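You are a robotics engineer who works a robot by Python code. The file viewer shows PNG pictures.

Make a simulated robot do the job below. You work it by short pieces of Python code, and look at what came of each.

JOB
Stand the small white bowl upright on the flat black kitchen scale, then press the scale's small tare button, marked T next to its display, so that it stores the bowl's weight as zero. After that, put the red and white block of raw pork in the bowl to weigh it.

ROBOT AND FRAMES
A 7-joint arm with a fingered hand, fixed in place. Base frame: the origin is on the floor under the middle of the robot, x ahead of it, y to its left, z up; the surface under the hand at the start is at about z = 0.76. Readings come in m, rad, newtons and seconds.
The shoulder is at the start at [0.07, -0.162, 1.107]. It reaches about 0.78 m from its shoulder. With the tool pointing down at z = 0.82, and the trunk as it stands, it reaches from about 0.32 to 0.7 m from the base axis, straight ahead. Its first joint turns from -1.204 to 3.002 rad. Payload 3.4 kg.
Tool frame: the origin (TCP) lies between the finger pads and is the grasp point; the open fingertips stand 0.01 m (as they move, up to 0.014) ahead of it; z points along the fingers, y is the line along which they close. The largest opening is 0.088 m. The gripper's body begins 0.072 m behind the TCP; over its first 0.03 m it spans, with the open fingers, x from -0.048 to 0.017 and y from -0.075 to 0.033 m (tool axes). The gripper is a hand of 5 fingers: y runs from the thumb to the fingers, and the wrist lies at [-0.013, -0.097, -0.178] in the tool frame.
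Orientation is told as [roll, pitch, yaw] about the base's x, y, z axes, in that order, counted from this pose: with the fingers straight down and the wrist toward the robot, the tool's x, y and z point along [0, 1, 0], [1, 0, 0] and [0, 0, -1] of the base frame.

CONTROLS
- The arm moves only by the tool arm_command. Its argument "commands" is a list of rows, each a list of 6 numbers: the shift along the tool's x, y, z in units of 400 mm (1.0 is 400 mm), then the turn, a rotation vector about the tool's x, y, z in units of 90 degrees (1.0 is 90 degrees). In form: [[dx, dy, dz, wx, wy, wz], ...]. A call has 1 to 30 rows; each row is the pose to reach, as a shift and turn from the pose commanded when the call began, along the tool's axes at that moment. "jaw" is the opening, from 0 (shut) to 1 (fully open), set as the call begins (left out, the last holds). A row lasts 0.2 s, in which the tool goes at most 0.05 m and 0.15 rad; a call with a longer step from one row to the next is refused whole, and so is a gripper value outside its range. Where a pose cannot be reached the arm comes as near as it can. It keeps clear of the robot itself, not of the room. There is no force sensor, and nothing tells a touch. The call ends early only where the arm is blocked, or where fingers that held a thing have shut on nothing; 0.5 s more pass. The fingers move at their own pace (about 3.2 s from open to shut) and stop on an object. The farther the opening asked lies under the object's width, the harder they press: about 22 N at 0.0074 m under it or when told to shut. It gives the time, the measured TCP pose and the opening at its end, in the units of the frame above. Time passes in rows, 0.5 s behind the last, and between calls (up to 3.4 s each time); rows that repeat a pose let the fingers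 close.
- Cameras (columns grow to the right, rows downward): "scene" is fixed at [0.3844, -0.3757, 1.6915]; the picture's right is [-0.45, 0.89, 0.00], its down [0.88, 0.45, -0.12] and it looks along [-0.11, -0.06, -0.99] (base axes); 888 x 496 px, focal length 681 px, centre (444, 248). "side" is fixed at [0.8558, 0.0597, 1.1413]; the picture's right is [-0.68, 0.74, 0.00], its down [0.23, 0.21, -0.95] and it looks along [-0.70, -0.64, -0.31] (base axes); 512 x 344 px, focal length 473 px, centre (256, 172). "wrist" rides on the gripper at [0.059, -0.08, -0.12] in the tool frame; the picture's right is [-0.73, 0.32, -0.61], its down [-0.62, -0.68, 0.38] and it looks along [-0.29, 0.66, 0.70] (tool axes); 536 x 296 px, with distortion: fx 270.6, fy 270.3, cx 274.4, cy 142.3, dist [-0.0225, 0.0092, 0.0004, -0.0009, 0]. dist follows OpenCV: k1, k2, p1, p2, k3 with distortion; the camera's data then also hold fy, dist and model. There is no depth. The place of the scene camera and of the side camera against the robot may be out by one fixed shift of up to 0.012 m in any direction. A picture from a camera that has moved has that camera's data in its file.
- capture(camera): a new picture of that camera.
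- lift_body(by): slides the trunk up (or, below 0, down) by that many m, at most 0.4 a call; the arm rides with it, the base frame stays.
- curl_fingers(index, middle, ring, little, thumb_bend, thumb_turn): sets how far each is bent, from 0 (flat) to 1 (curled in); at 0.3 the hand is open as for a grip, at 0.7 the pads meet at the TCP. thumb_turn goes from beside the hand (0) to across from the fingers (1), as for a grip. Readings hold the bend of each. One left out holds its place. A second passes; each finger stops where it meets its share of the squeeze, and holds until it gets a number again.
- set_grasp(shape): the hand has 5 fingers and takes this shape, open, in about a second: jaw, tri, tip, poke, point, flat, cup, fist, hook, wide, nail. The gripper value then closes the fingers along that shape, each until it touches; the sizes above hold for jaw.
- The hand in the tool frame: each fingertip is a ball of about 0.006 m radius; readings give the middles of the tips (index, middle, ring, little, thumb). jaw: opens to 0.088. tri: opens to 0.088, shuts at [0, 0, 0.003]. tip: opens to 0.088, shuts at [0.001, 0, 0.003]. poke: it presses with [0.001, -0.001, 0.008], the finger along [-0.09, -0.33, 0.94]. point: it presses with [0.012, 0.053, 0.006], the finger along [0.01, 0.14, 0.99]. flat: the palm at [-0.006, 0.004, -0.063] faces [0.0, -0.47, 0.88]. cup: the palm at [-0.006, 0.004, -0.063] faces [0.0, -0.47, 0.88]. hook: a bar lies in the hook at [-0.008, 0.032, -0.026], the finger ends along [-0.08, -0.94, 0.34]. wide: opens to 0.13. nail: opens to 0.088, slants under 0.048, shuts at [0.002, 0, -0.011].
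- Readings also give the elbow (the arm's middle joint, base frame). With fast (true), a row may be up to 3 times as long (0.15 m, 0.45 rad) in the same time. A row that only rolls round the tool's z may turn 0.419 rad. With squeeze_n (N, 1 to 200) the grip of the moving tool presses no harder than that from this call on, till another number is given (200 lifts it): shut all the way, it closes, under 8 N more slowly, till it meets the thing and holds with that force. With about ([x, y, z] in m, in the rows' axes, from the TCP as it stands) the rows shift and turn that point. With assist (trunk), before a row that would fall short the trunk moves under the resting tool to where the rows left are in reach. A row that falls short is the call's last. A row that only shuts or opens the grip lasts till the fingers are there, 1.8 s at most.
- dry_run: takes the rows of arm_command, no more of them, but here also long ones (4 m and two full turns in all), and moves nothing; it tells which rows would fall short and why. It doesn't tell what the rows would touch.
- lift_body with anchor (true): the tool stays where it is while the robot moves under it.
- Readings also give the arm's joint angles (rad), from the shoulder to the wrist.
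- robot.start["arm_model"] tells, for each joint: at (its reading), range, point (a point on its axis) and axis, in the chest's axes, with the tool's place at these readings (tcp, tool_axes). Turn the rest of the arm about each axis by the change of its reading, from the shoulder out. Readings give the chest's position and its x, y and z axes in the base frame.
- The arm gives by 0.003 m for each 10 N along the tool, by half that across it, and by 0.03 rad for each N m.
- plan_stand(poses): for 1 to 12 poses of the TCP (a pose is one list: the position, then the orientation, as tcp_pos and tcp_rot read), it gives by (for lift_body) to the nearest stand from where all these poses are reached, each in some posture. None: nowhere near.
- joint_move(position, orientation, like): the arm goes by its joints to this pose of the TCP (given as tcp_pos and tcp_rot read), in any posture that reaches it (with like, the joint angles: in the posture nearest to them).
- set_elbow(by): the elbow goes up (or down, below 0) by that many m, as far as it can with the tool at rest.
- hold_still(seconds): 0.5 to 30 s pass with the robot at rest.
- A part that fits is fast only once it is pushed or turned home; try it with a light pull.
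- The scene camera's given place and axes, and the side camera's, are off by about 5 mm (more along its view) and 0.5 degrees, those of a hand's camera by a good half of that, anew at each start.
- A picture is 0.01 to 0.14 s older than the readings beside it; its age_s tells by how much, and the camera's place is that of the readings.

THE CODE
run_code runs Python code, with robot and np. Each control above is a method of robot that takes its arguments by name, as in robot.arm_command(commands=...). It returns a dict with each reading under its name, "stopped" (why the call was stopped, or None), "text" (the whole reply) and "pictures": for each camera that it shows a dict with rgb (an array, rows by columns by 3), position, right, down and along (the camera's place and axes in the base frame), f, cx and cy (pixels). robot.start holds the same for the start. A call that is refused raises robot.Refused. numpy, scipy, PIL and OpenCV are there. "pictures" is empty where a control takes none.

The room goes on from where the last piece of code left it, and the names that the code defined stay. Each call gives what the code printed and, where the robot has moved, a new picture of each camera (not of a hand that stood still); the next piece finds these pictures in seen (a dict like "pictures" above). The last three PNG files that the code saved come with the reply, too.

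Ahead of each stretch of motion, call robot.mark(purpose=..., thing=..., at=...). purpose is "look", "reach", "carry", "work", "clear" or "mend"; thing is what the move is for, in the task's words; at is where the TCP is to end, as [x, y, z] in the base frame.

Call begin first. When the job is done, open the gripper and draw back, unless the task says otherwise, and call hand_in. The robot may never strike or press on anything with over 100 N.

Request:
begin()

```text
The code runs in /workdir/runs/start0.
t: 0.0
tcp_pos: [0.3465, -0.4243, 0.9747]
tcp_rot: [-0.001, -0.002, 0.0]
finger_gap: 0.088
shape: jaw
bend: [0.3, 0.3, 0.3, 0.3, 0.3, 0.97]
fingertips: [[0.0043, 0.0495, 0.0021], [-0.0085, 0.05, 0.003], [-0.0232, 0.0502, -0.0002], [-0.0355, 0.0477, -0.0158], [-0.0001, -0.0497, 0.001]]
joint angles: [-0.771, 1.197, 1.204, 2.126, 1.403, -1.412, 0.201]
elbow: [0.0154, -0.4591, 1.038]
trunk travel left (down, up): [-0.593, 0.347]
chest position: [-0.0009, -0.0023, 1.1058]
chest axes: [[1.0, 0.0004, 0.0003], [-0.0004, 1.0, 0.0025], [-0.0003, -0.0025, 1.0]]
at 0 s; pictures: scene, wrist, side
```

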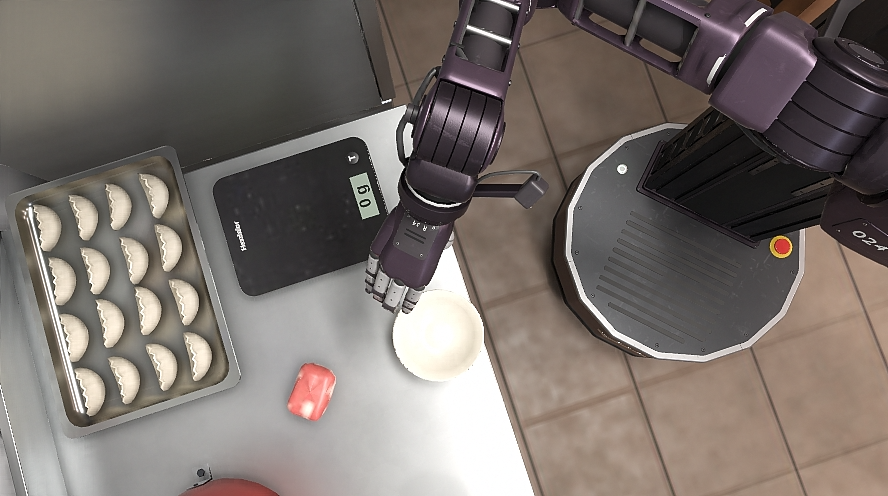

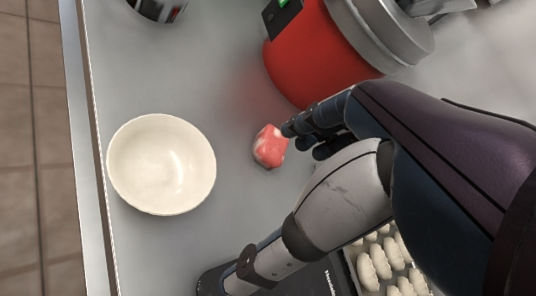

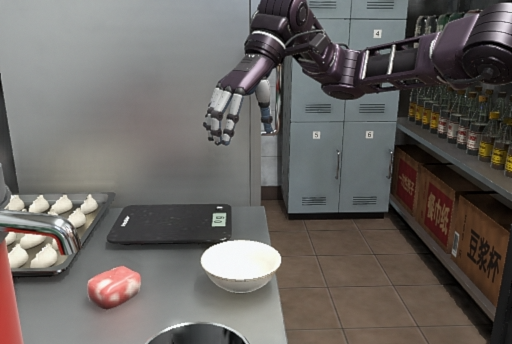

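```python
import cv2, json
from PIL import Image
S=robot.start
print(S.keys())
for k,v in S.items():
    if k!='pictures': print(k, v)
for c,p in S['pictures'].items():
    print(c,{k:(v if k!='rgb' else v.shape) for k,v in p.items()})
    Image.fromarray(p['rgb']).resize((p['rgb'].shape[1]*3,p['rgb'].shape[0]*3),Image.LANCZOS).save(f'{c}0.png')
```

```text
dict_keys(['stopped', 'text', 't', 'tcp_pos', 'tcp_rot', 'finger_gap', 'shape', 'bend', 'fingertips', 'joint angles', 'elbow', 'trunk travel left (down, up)', 'chest position', 'chest axes', 'pictures', 'arm_model'])
stopped None
text t: 0.0
tcp_pos: [0.3465, -0.4243, 0.9747]
tcp_rot: [-0.001, -0.002, 0.0]
finger_gap: 0.088
shape: jaw
bend: [0.3, 0.3, 0.3, 0.3, 0.3, 0.97]
fingertips: [[0.0043, 0.0495, 0.0021], [-0.0085, 0.05, 0.003], [-0.0232, 0.0502, -0.0002], [-0.0355, 0.0477, -0.0158], [-0.0001, -0.0497, 0.001]]
joint angles: [-0.771, 1.197, 1.204, 2.126, 1.403, -1.412, 0.201]
elbow: [0.0154, -0.4591, 1.038]
trunk travel left (down, up): [-0.593, 0.347]
chest position: [-0.0009, -0.0023, 1.1058]
chest axes: [[1.0, 0.0004, 0.0003], [-0.0004, 1.0, 0.0025], [-0.0003, -0.0025, 1.0]]
t 0.0
tcp_pos [0.3465, -0.4243, 0.9747]
tcp_rot [-0.001, -0.002, 0.0]
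finger_gap 0.088
shape jaw
bend [0.3, 0.3, 0.3, 0.3, 0.3, 0.97]
fingertips [[0.0043, 0.0495, 0.0021], [-0.0085, 0.05, 0.003], [-0.0232, 0.0502, -0.0002], [-0.0355, 0.0477, -0.0158], [-0.0001, -0.0497, 0.001]]
joint angles [-0.771, 1.197, 1.204, 2.126, 1.403, -1.412, 0.201]
elbow [0.0154, -0.4591, 1.038]
trunk travel left (down, up) [-0.593, 0.347]
chest position [-0.0009, -0.0023, 1.1058]
chest axes [[1.0, 0.0004, 0.0003], [-0.0004, 1.0, 0.0025], [-0.0003, -0.0025, 1.0]]
arm_model {'at': [-0.77074, 1.1973, 1.20358, 2.12511, 1.40342, -1.41197, 0.20141], 'range': [[-1.15192, 2.96706], [-0.40143, 2.56563], [-2.56563, 2.56563], [0.03491, 2.51327], [-2.86234, 2.86234], [-1.41372, 1.41372], [-3.00197, 3.00197]], 'point': [[0.0703, -0.0923, 0.0002], [0.0703, -0.1589, 0.0004], [0.0468, -0.2452, -0.0237], [0.0164, -0.4564, -0.0691], [0.0957, -0.4673, -0.0318], [0.2497, -0.4315, 0.0489], [0.2828, -0.4316, 0.0049]], 'axis': [[0.0, -1.0, 0.0025], [-0.7172, 0.0018, 0.6969], [-0.2543, -0.9317, -0.2594], [-0.4364, -0.1288, 0.8905], [0.8677, 0.2016, 0.4544], [0.162, -0.9789, 0.125], [0.6014, -0.0025, -0.799]], 'slides': [False, False, False, False, False, False, False], 'tcp': [0.3464, -0.4195, -0.1291], 'tool_axes': [[-0.0022, 1.0, -0.0048], [1.0, 0.0022, -0.0006], [-0.0006, -0.0048, -1.0]]}
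scene {'position': array([ 0.3844, -0.3757,  1.6915]), 'right': array([-0.454,  0.891,  0.   ]), 'down': array([ 0.8842,  0.4506, -0.1233]), 'along': array([-0.1098, -0.056 , -0.9924]), 'f': 681.4, 'cx': 444.0, 'cy': 248.0, 'age_s': 0.102, 'rgb': (496, 888, 3)}
wrist {'position': array([ 0.2661, -0.3649,  1.096 ]), 'right': array([ 0.325 , -0.7251,  0.6072]), 'down': array([-0.6797, -0.6254, -0.3832]), 'along': array([ 0.6576, -0.2881, -0.6962]), 'f': 270.6, 'cx': 274.4, 'cy': 142.3, 'fy': 270.3, 'dist': array([-0.0225,  0.0092,  0.0004, -0.0009,  0.    ]), 'model': 'radial', 'age_s': 0.113, 'rgb': (296, 536, 3)}
side {'position': array([0.8558, 0.0597, 1.1413]), 'right': array([-0.6754,  0.7374,  0.    ]), 'down': array([ 0.2256,  0.2066, -0.9521]), 'along': array([-0.7021, -0.643 , -0.3059]), 'f': 472.6, 'cx': 256.0, 'cy': 172.0, 'age_s': 0.109, 'rgb': (344, 512, 3)}
at 0 s; pictures: wrist0.png, side0.png
```

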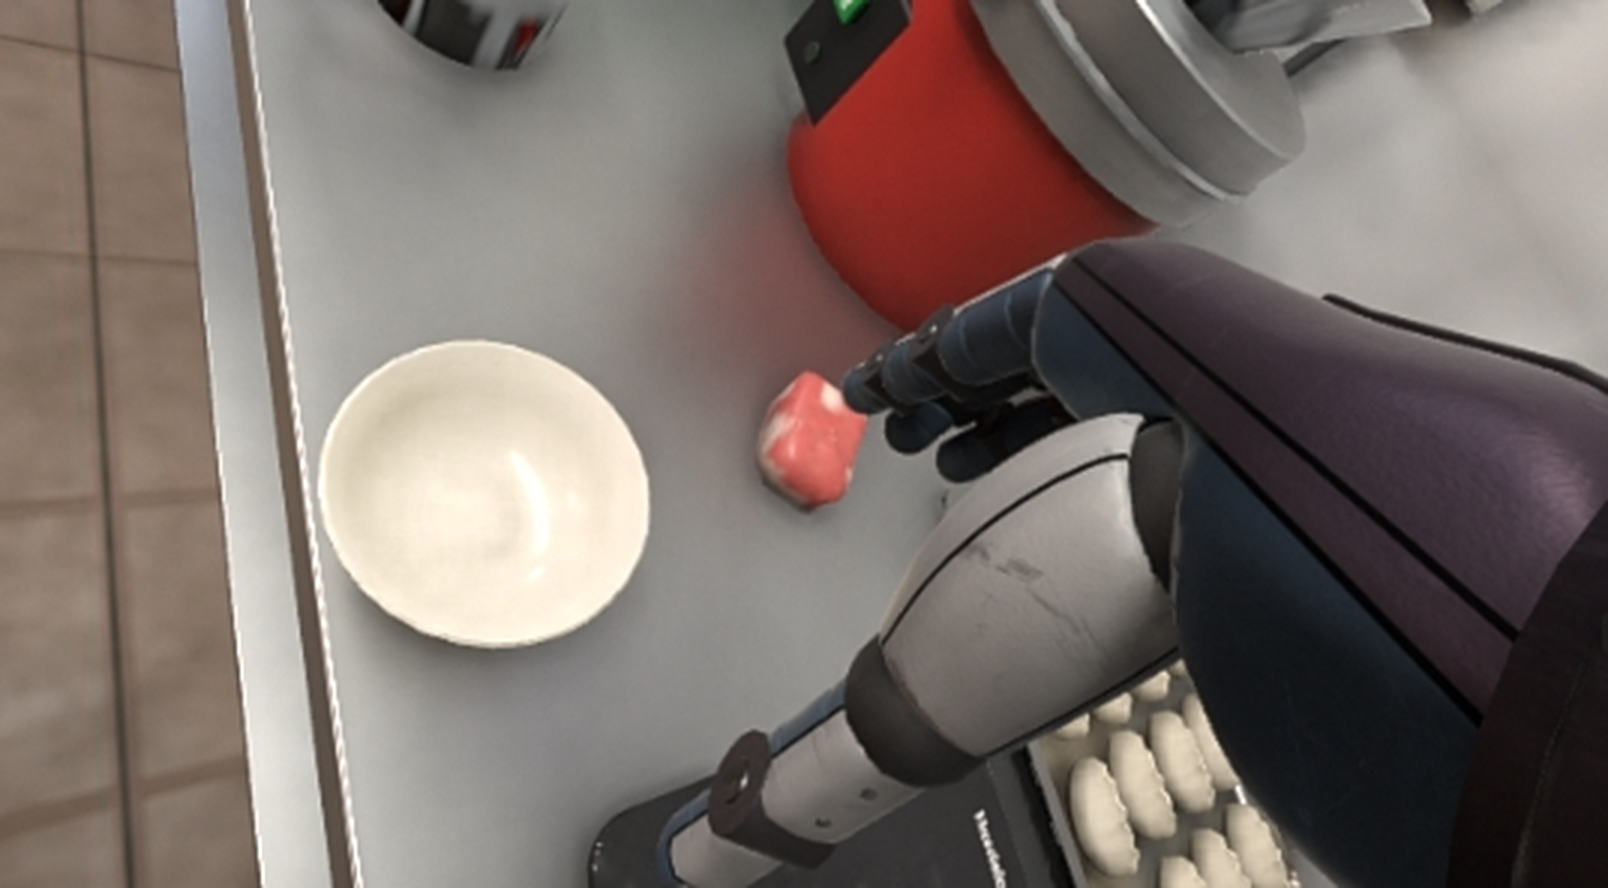

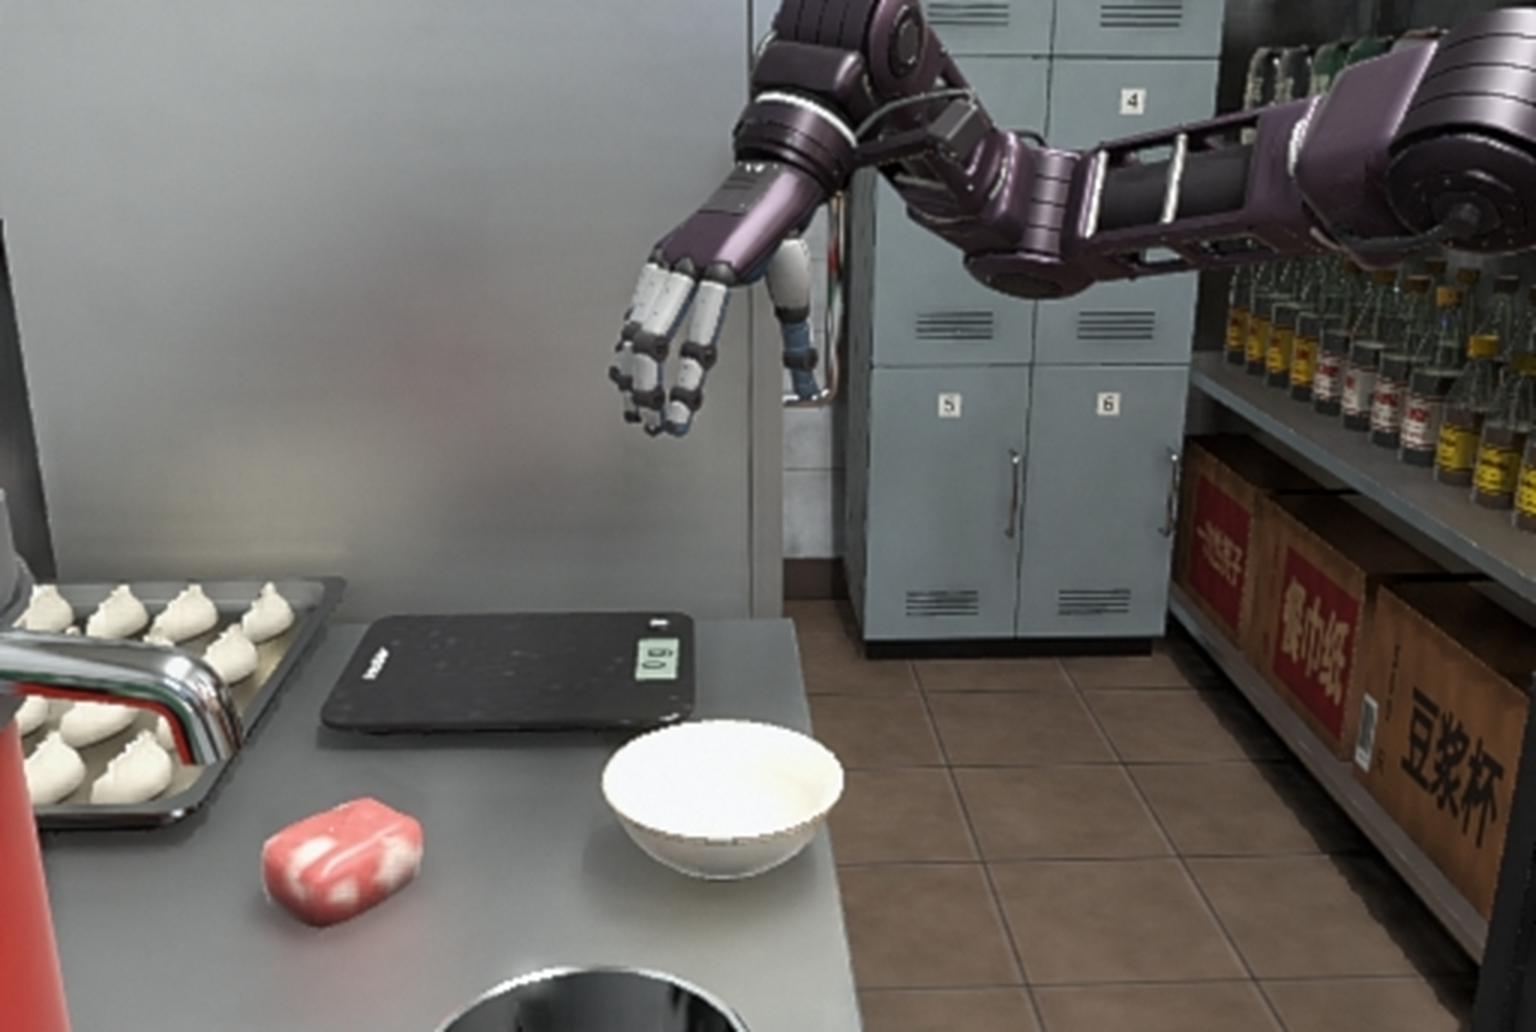

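```python
P0=S['pictures']
def crop(p,x0,y0,x1,y1,s,name,grid=10,gamma=1.0):
    im=p['rgb'][y0:y1,x0:x1]
    if gamma!=1: im=(255*(im/255.)**gamma).astype(np.uint8)
    im=cv2.resize(im,None,fx=s,fy=s,interpolation=cv2.INTER_CUBIC).copy()
    if grid:
        for x in range((x0//grid+1)*grid,x1,grid):
            X=int((x-x0+0.5)*s); cv2.line(im,(X,0),(X,8),(0,255,0),1); 
            if x%(2*grid)==0: cv2.putText(im,str(x),(X-12,20),0,0.4,(0,255,0),1)
        for y in range((y0//grid+1)*grid,y1,grid):
            Y=int((y-y0+0.5)*s); cv2.line(im,(0,Y),(8,Y),(0,255,0),1); 
            if y%(2*grid)==0: cv2.putText(im,str(y),(10,Y+4),0,0.4,(0,255,0),1)
    Image.fromarray(im).save(name)
    return im
def ray(p,u,v):
    if 'dist' in p:
        K=np.array([[p['f'],0,p['cx']],[0,p['fy'],p['cy']],[0,0,1]])
        x,y=cv2.undistortPoints(np.array([[[u,v]]],float),K,np.array(p['dist']))[0,0]
    else:
        x,y=(u-p['cx'])/p['f'],(v-p['cy'])/p['f']
    d=x*np.array(p['right'])+y*np.array(p['down'])+np.array(p['along'])
    return np.array(p['position']),d/np.linalg.norm(d)
def proj(p,X):
    X=np.atleast_2d(X)-np.array(p['position'])
    c=np.stack([X@p['right'],X@p['down'],X@p['along']],1)
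    if 'dist' in p:
        K=np.array([[p['f'],0,p['cx']],[0,p['fy'],p['cy']],[0,0,1]])
        return cv2.projectPoints(c,np.zeros(3),np.zeros(3),K,np.array(p['dist']))[0][:,0]
    return c[:,:2]/c[:,2:]*p['f']+[p['cx'],p['cy']]
def onz(p,u,v,z):
    o,d=ray(p,u,v); return o+d*(z-o[2])/d[2]
def tri(*obs):
    A=np.zeros((3,3));b=np.zeros(3);R=[]
    for p,u,v in obs:
        o,d=ray(p,u,v);M=np.eye(3)-np.outer(d,d);A+=M;b+=M@o;R.append((M,o))
    X=np.linalg.solve(A,b)
    return X,[float(np.linalg.norm(M@(X-o))) for M,o in R]
crop(P0['scene'],195,115,415,310,6,'a.png')
crop(P0['scene'],270,240,510,440,6,'b.png',gamma=2.5)
crop(P0['side'],75,190,300,320,7,'c.png')
```

```text
at 0 s; pictures: a.png, b.png, c.png
```

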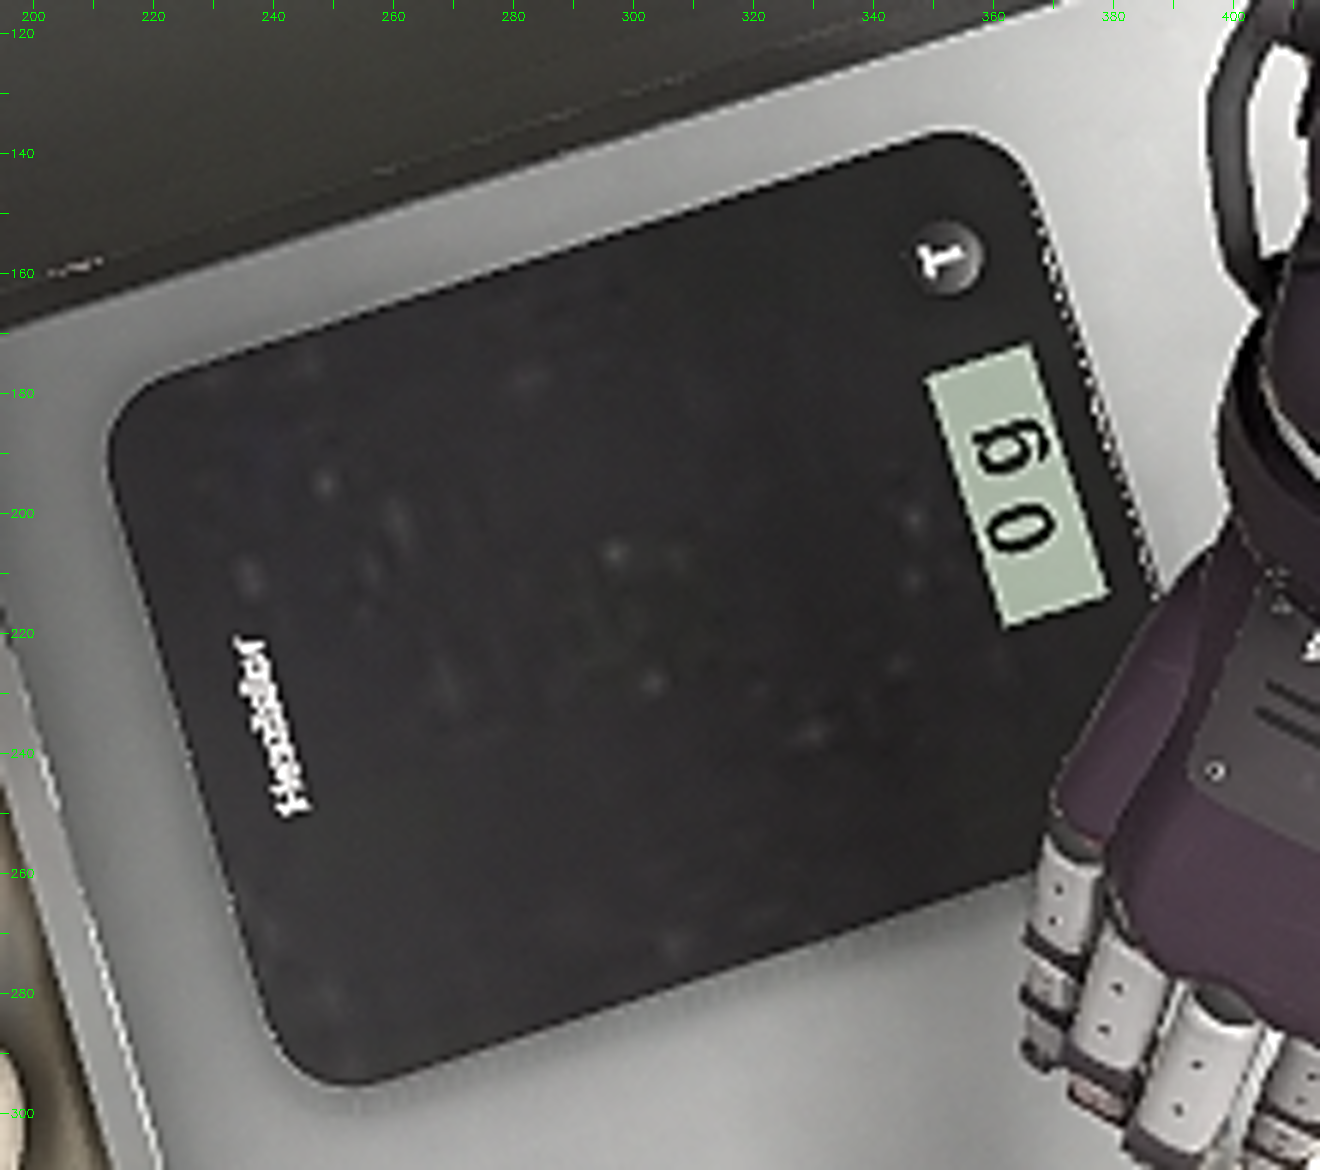

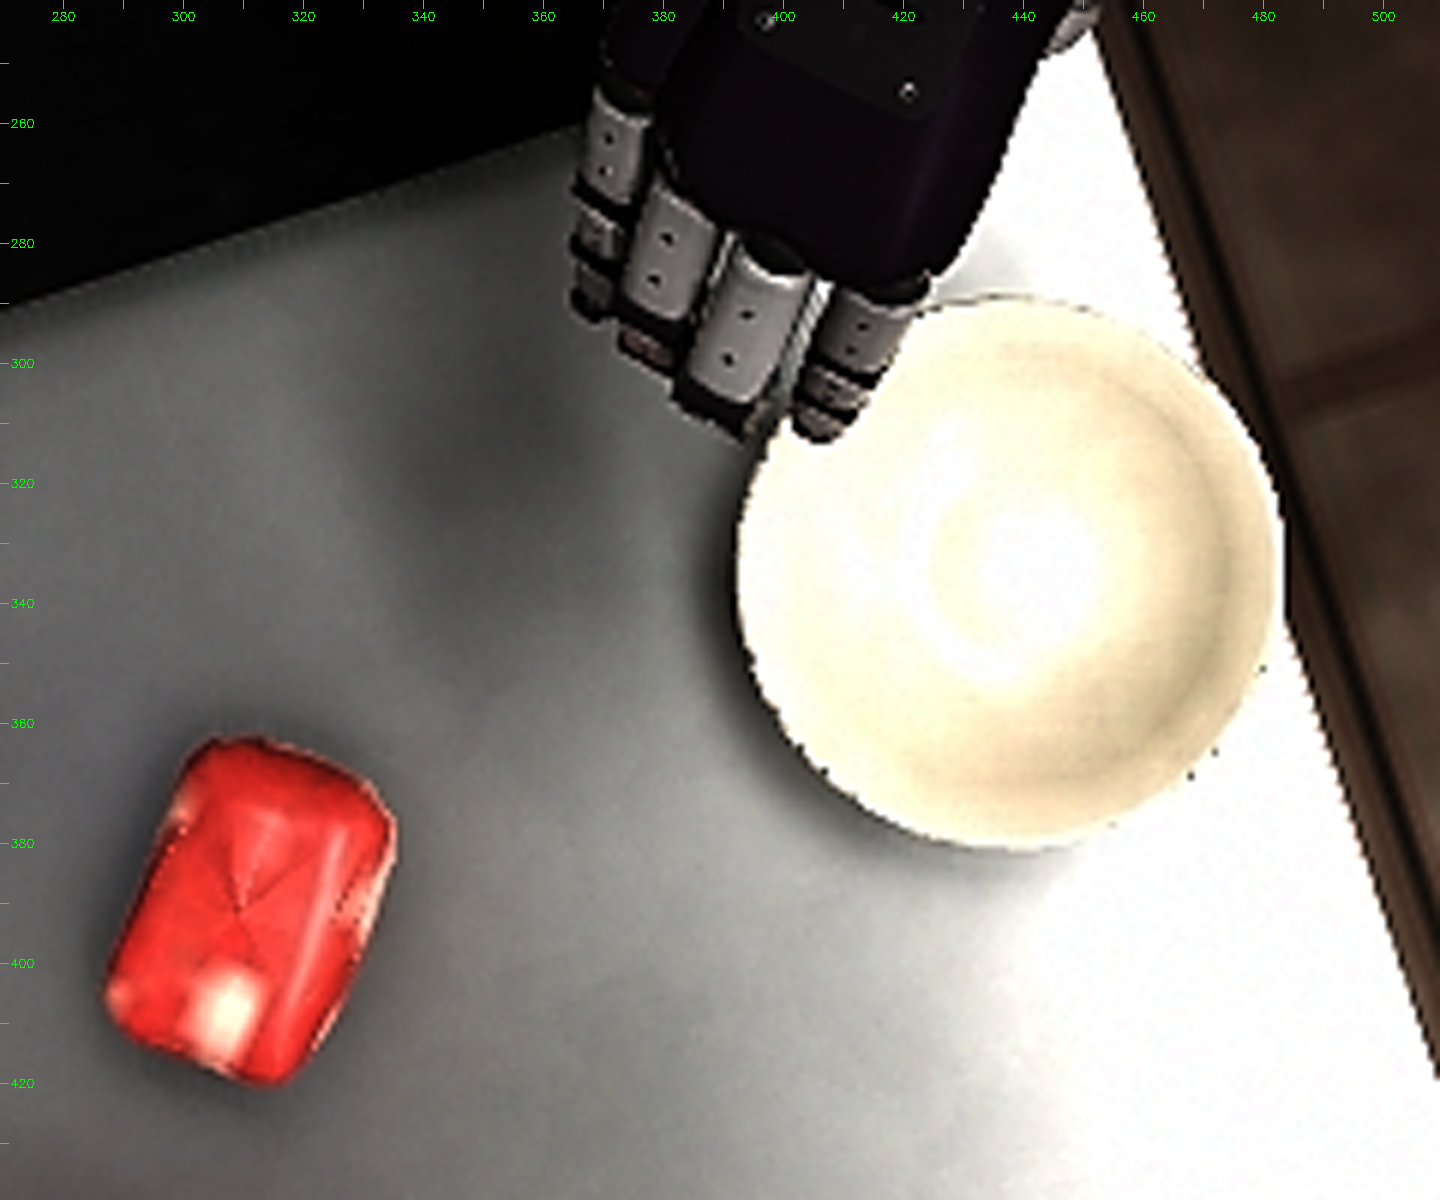

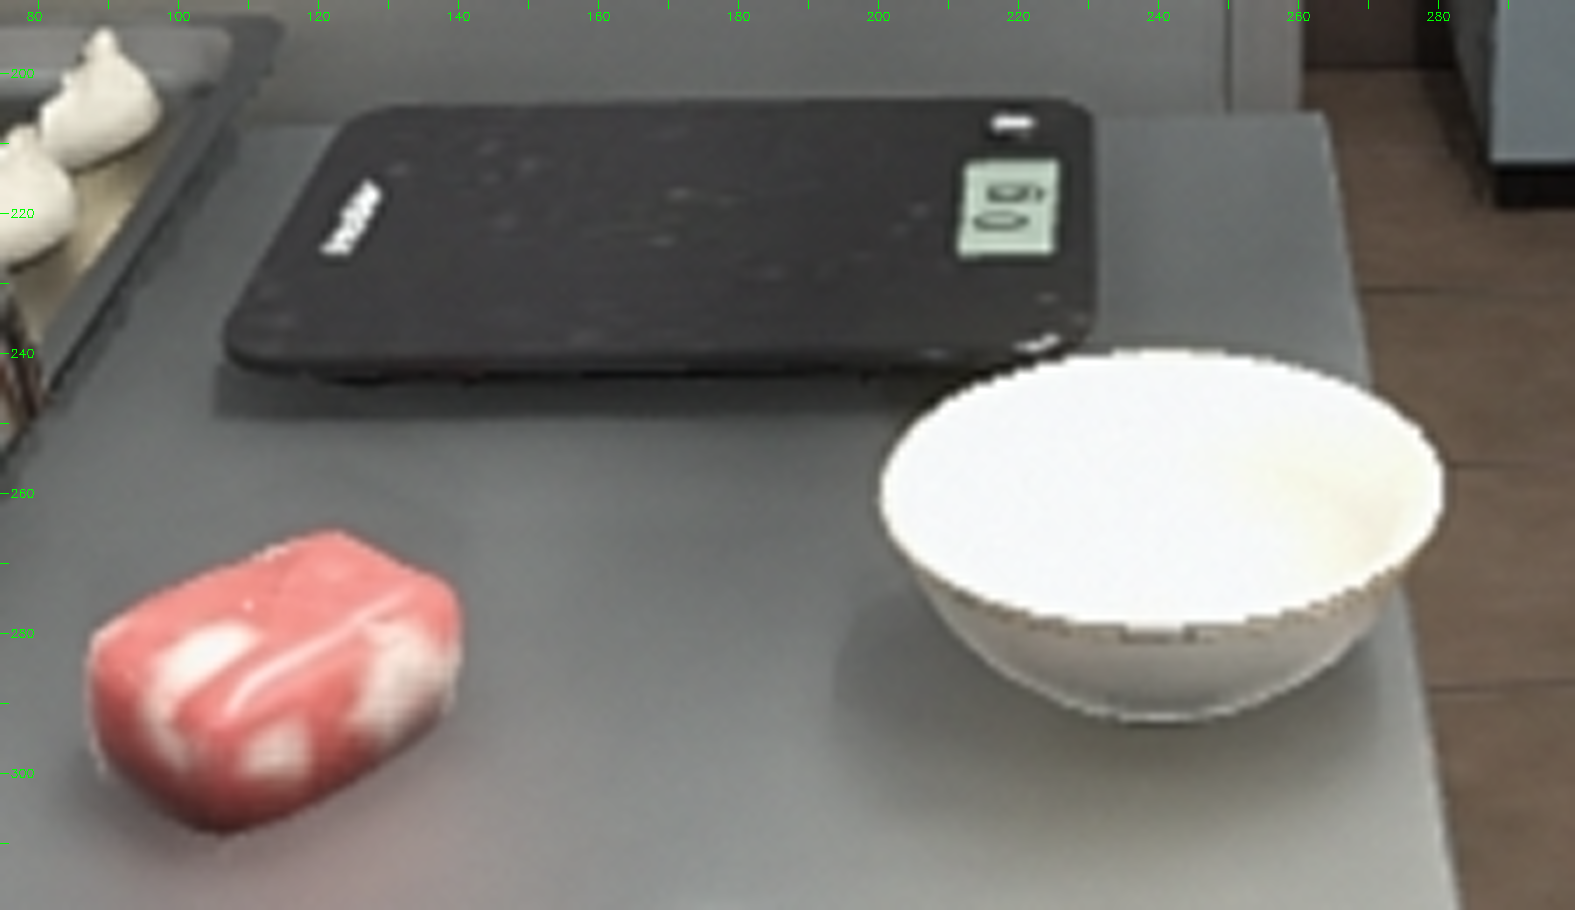

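```python
sc,sd,wr=P0['scene'],P0['side'],P0['wrist']
np.set_printoptions(precision=4,suppress=True)
print('T',tri((sc,351.2,157.3),(sd,219.3,207)))
for a,b in zip([(348.3,177.2),(366.3,171.7),(379.4,213.6),(361.5,219.4)],[(212.5,212.5),(226,212.3),(225.4,226),(211.3,226)]):
    print('disp',tri((sc,*a),(sd,*b)))
print('logo',tri((sc,235.5,221),(sd,127.5,216)),tri((sc,243.5,250),(sd,122.5,225.5),(wr,326.5,270.5)))
print('table corner',tri((sc,406,104),(sd,263.5,206)))
print('bowl c',tri((sc,438,335),(sd,240.5,258.5),(wr,161.5,164)))
print('pork white', tri((sc,307,408),(sd,104,283)), tri((sc,307,408),(sd,104,283),(wr,277,132.5)))
crop(wr,90,100,310,230,7,'a.png')
crop(sd,190,60,290,160,10,'b.png')
crop(wr,180,220,380,296,7,'c.png',gamma=0.7)
```

```text
T (array([ 0.2335, -0.6036,  0.7739]), [0.006845411118522007, 0.0068454111185222094])
disp (array([ 0.2602, -0.5947,  0.7723]), [0.0072602673182601465, 0.007260267318260196])
disp (array([ 0.2416, -0.5758,  0.7725]), [0.00663022385446037, 0.006630223854460457])
disp (array([ 0.2849, -0.5328,  0.7699]), [0.006538156203055088, 0.006538156203054827])
disp (array([ 0.3037, -0.5511,  0.7705]), [0.006986669772610111, 0.006986669772610309])
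logo (array([ 0.3855, -0.7037,  0.7719]), [0.008359039495679952, 0.008359039495680043]) (array([ 0.4222, -0.6676,  0.7786]), [0.0135458252689679, 0.0062549977707175705, 0.00857680000943513])
table corner (array([ 0.1256, -0.5765,  0.7518]), [0.007445174804712104, 0.007445174804712146])
bowl c (array([ 0.4   , -0.3803,  0.8043]), [0.009413874516157349, 0.00683250422541824, 0.0067125523470562545])
pork white (array([ 0.5591, -0.4952,  0.7835]), [0.007808313987924867, 0.007808313987924842]) (array([ 0.5633, -0.4885,  0.793 ]), [0.012409571639266146, 0.0073219901875697544, 0.007684609056673318])
at 0 s; pictures: a.png, b.png, c.png
```

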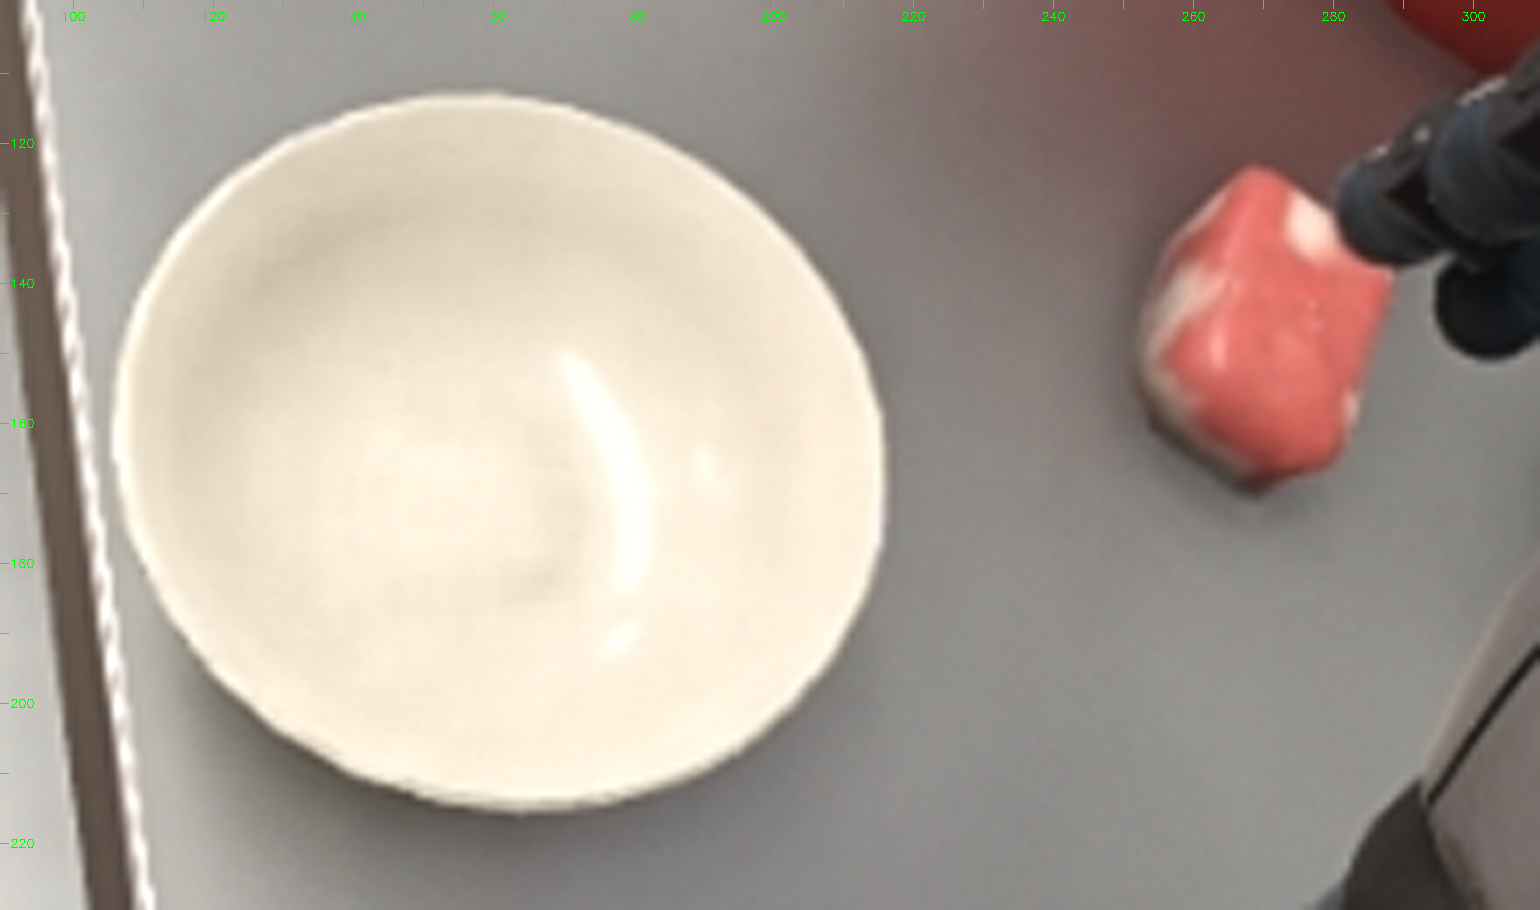

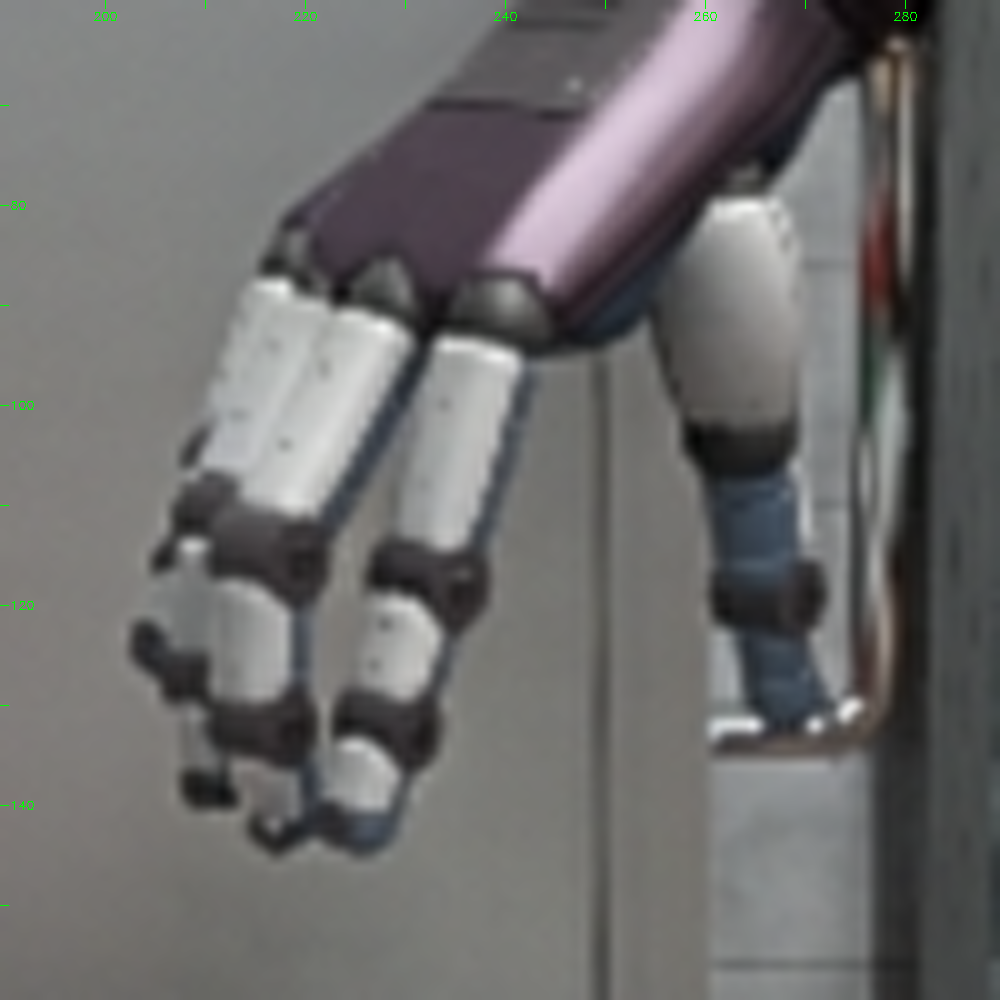

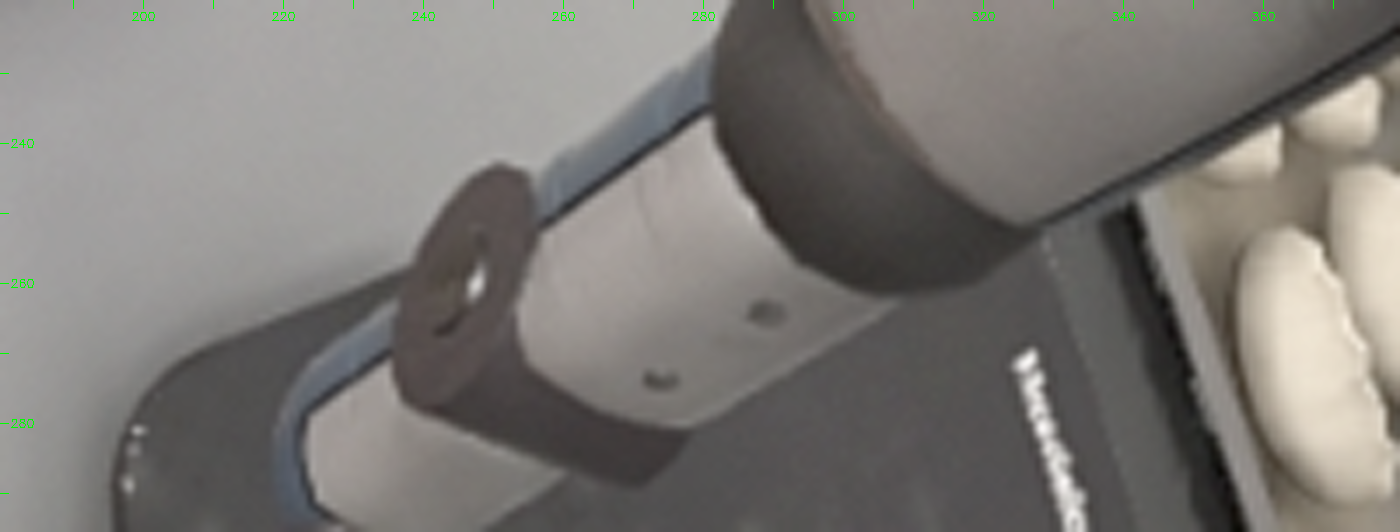

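```python
from scipy.spatial.transform import Rotation as Rot, Slerp
from scipy.optimize import least_squares
R0=np.array([[0,1,0],[1,0,0],[0,0,-1.]]).T
def Rof(rpy): return Rot.from_euler('xyz',rpy).as_matrix()@R0
def rpyof(R): return Rot.from_matrix(R@R0.T).as_euler('xyz')
def tips(r): return np.array(r['tcp_pos'])+np.array(r['fingertips'])@Rof(r['tcp_rot']).T
T0=tips(S);print(T0)
for c in P0: print(c,proj(P0[c],T0))
# rim edge points
def edgepts(p,c,angs,r0,r1,chan=None):
    from scipy.ndimage import map_coordinates,gaussian_filter1d
    im=p['rgb'].astype(float); g=im.mean(2) if chan is None else chan(im)
    out=[]
    for a in angs:
        d=np.array([np.cos(a),np.sin(a)]); 
        rr=np.arange(r0(a) if callable(r0) else r0,r1(a) if callable(r1) else r1,0.1)
        q=c+rr[:,None]*d
        v=map_coordinates(g,[q[:,1],q[:,0]],order=1)
        gr=gaussian_filter1d(v,5,order=1,mode='nearest')
        out.append(q[np.argmin(gr)])
    return np.array(out)
Ew=edgepts(wr,np.array([161,164]),np.radians(np.r_[np.arange(-165,165,8)]),45,58)
ell=lambda a:1/np.sqrt((np.cos(a)/40.3)**2+(np.sin(a)/20)**2)
Ed=edgepts(sd,np.array([240.5,259.3]),np.radians(np.arange(0,360,8)),lambda a:ell(a)-2.5,lambda a:ell(a)+2.5)
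Es=edgepts(sc,np.array([438,335]),np.radians(np.r_[np.arange(-105,205,8)]),42,49,chan=lambda im:im[...,0]-im[...,2])
for p,E in((wr,Ew),(sd,Ed),(sc,Es)):
    print(cv2.fitEllipse(E.astype(np.float32)))
    for z in (0.80,0.81,0.82):
        X=np.array([onz(p,*e,z) for e in E])
        r=least_squares(lambda q:np.hypot(X[:,0]-q[0],X[:,1]-q[1])-q[2],[0.4,-0.38,0.06],loss='soft_l1',f_scale=0.0005)
        print(z,r.x,np.std(r.fun))
```

```text
[[ 0.396  -0.42    0.9727]
 [ 0.3965 -0.4328  0.9718]
 [ 0.3967 -0.4475  0.975 ]
 [ 0.3942 -0.4598  0.9906]
 [ 0.2968 -0.4244  0.9736]]
scene [[401.3342 323.265 ]
 [390.3562 318.1405]
 [377.5905 311.8375]
 [366.664  303.7123]
 [440.5938 237.7697]]
wrist [[284.9564 132.7918]
 [297.2624 144.3013]
 [314.6676 155.1838]
 [342.2198 160.7933]
 [227.7588 281.1197]]
side [[226.1108 142.719 ]
 [219.7755 141.9101]
 [212.7949 138.1774]
 [208.1638 126.3543]
 [268.8759 130.4022]]
((160.77218627929688, 164.15036010742188), (100.36865997314453, 111.99090576171875), 112.35771942138672)
0.8 [ 0.4141 -0.3783  0.0608] 0.0002072569911508818
0.81 [ 0.4091 -0.3778  0.0588] 0.00020024829178163882
0.82 [ 0.4041 -0.3773  0.0567] 0.00019324034183508987
((240.4541015625, 259.3891296386719), (39.4598503112793, 80.62458038330078), 89.35612487792969)
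0.8 [ 0.4001 -0.3893  0.0613] 0.000791445897168729
0.81 [ 0.4135 -0.3761  0.0595] 0.000768177868383944
0.82 [ 0.4268 -0.363   0.0577] 0.000744916387351935
((436.4085998535156, 334.0206604003906), (90.46662902832031, 91.86821746826172), 126.25553894042969)
0.8 [ 0.3901 -0.3837  0.0589] 0.0009045328522781682
0.81 [ 0.3901 -0.3836  0.0583] 0.0008943685949226515
0.82 [ 0.39   -0.3835  0.0576] 0.0008842049462971754
at 0 s; pictures: none, as the robot has not moved
```

```python
def circ(c,r,n=120,R=np.eye(3)):
    a=np.linspace(0,2*np.pi,n); return np.array(c)+np.stack([r*np.cos(a),r*np.sin(a),0*a],1)@R.T
def overlay(p,box,s,name,curves=(),pts=(),gamma=1.0):
    im=crop(p,*box,s,name,gamma=gamma)
    cols=[(255,0,0),(0,160,255),(0,200,0),(255,0,255),(255,160,0),(0,255,255)]
    for i,C in enumerate(curves):
        q=((proj(p,C)-box[:2]+0.5)*s).astype(np.int32); cv2.polylines(im,[q],False,cols[i%6],1,cv2.LINE_AA)
    for X in pts:
        q=((proj(p,X)[0]-box[:2]+0.5)*s).astype(int); cv2.drawMarker(im,(int(q[0]),int(q[1])),(255,255,0),cv2.MARKER_CROSS,14,1)
    Image.fromarray(im).save(name)
bc=np.array([0.4108,-0.3787])
prof=[(0.808,0.0598),(0.798,0.0545),(0.788,0.049),(0.778,0.0415),(0.768,0.031),(0.760,0.024)]
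overlay(sd,(190,230,290,300),14,'a.png',[circ([*bc,z],r) for z,r in prof])
crop(sd,190,230,290,300,14,'b.png')
crop(sc,300,0,480,140,7,'c.png',gamma=0.6)
```

```text
at 0 s; pictures: a.png, b.png, c.png
```

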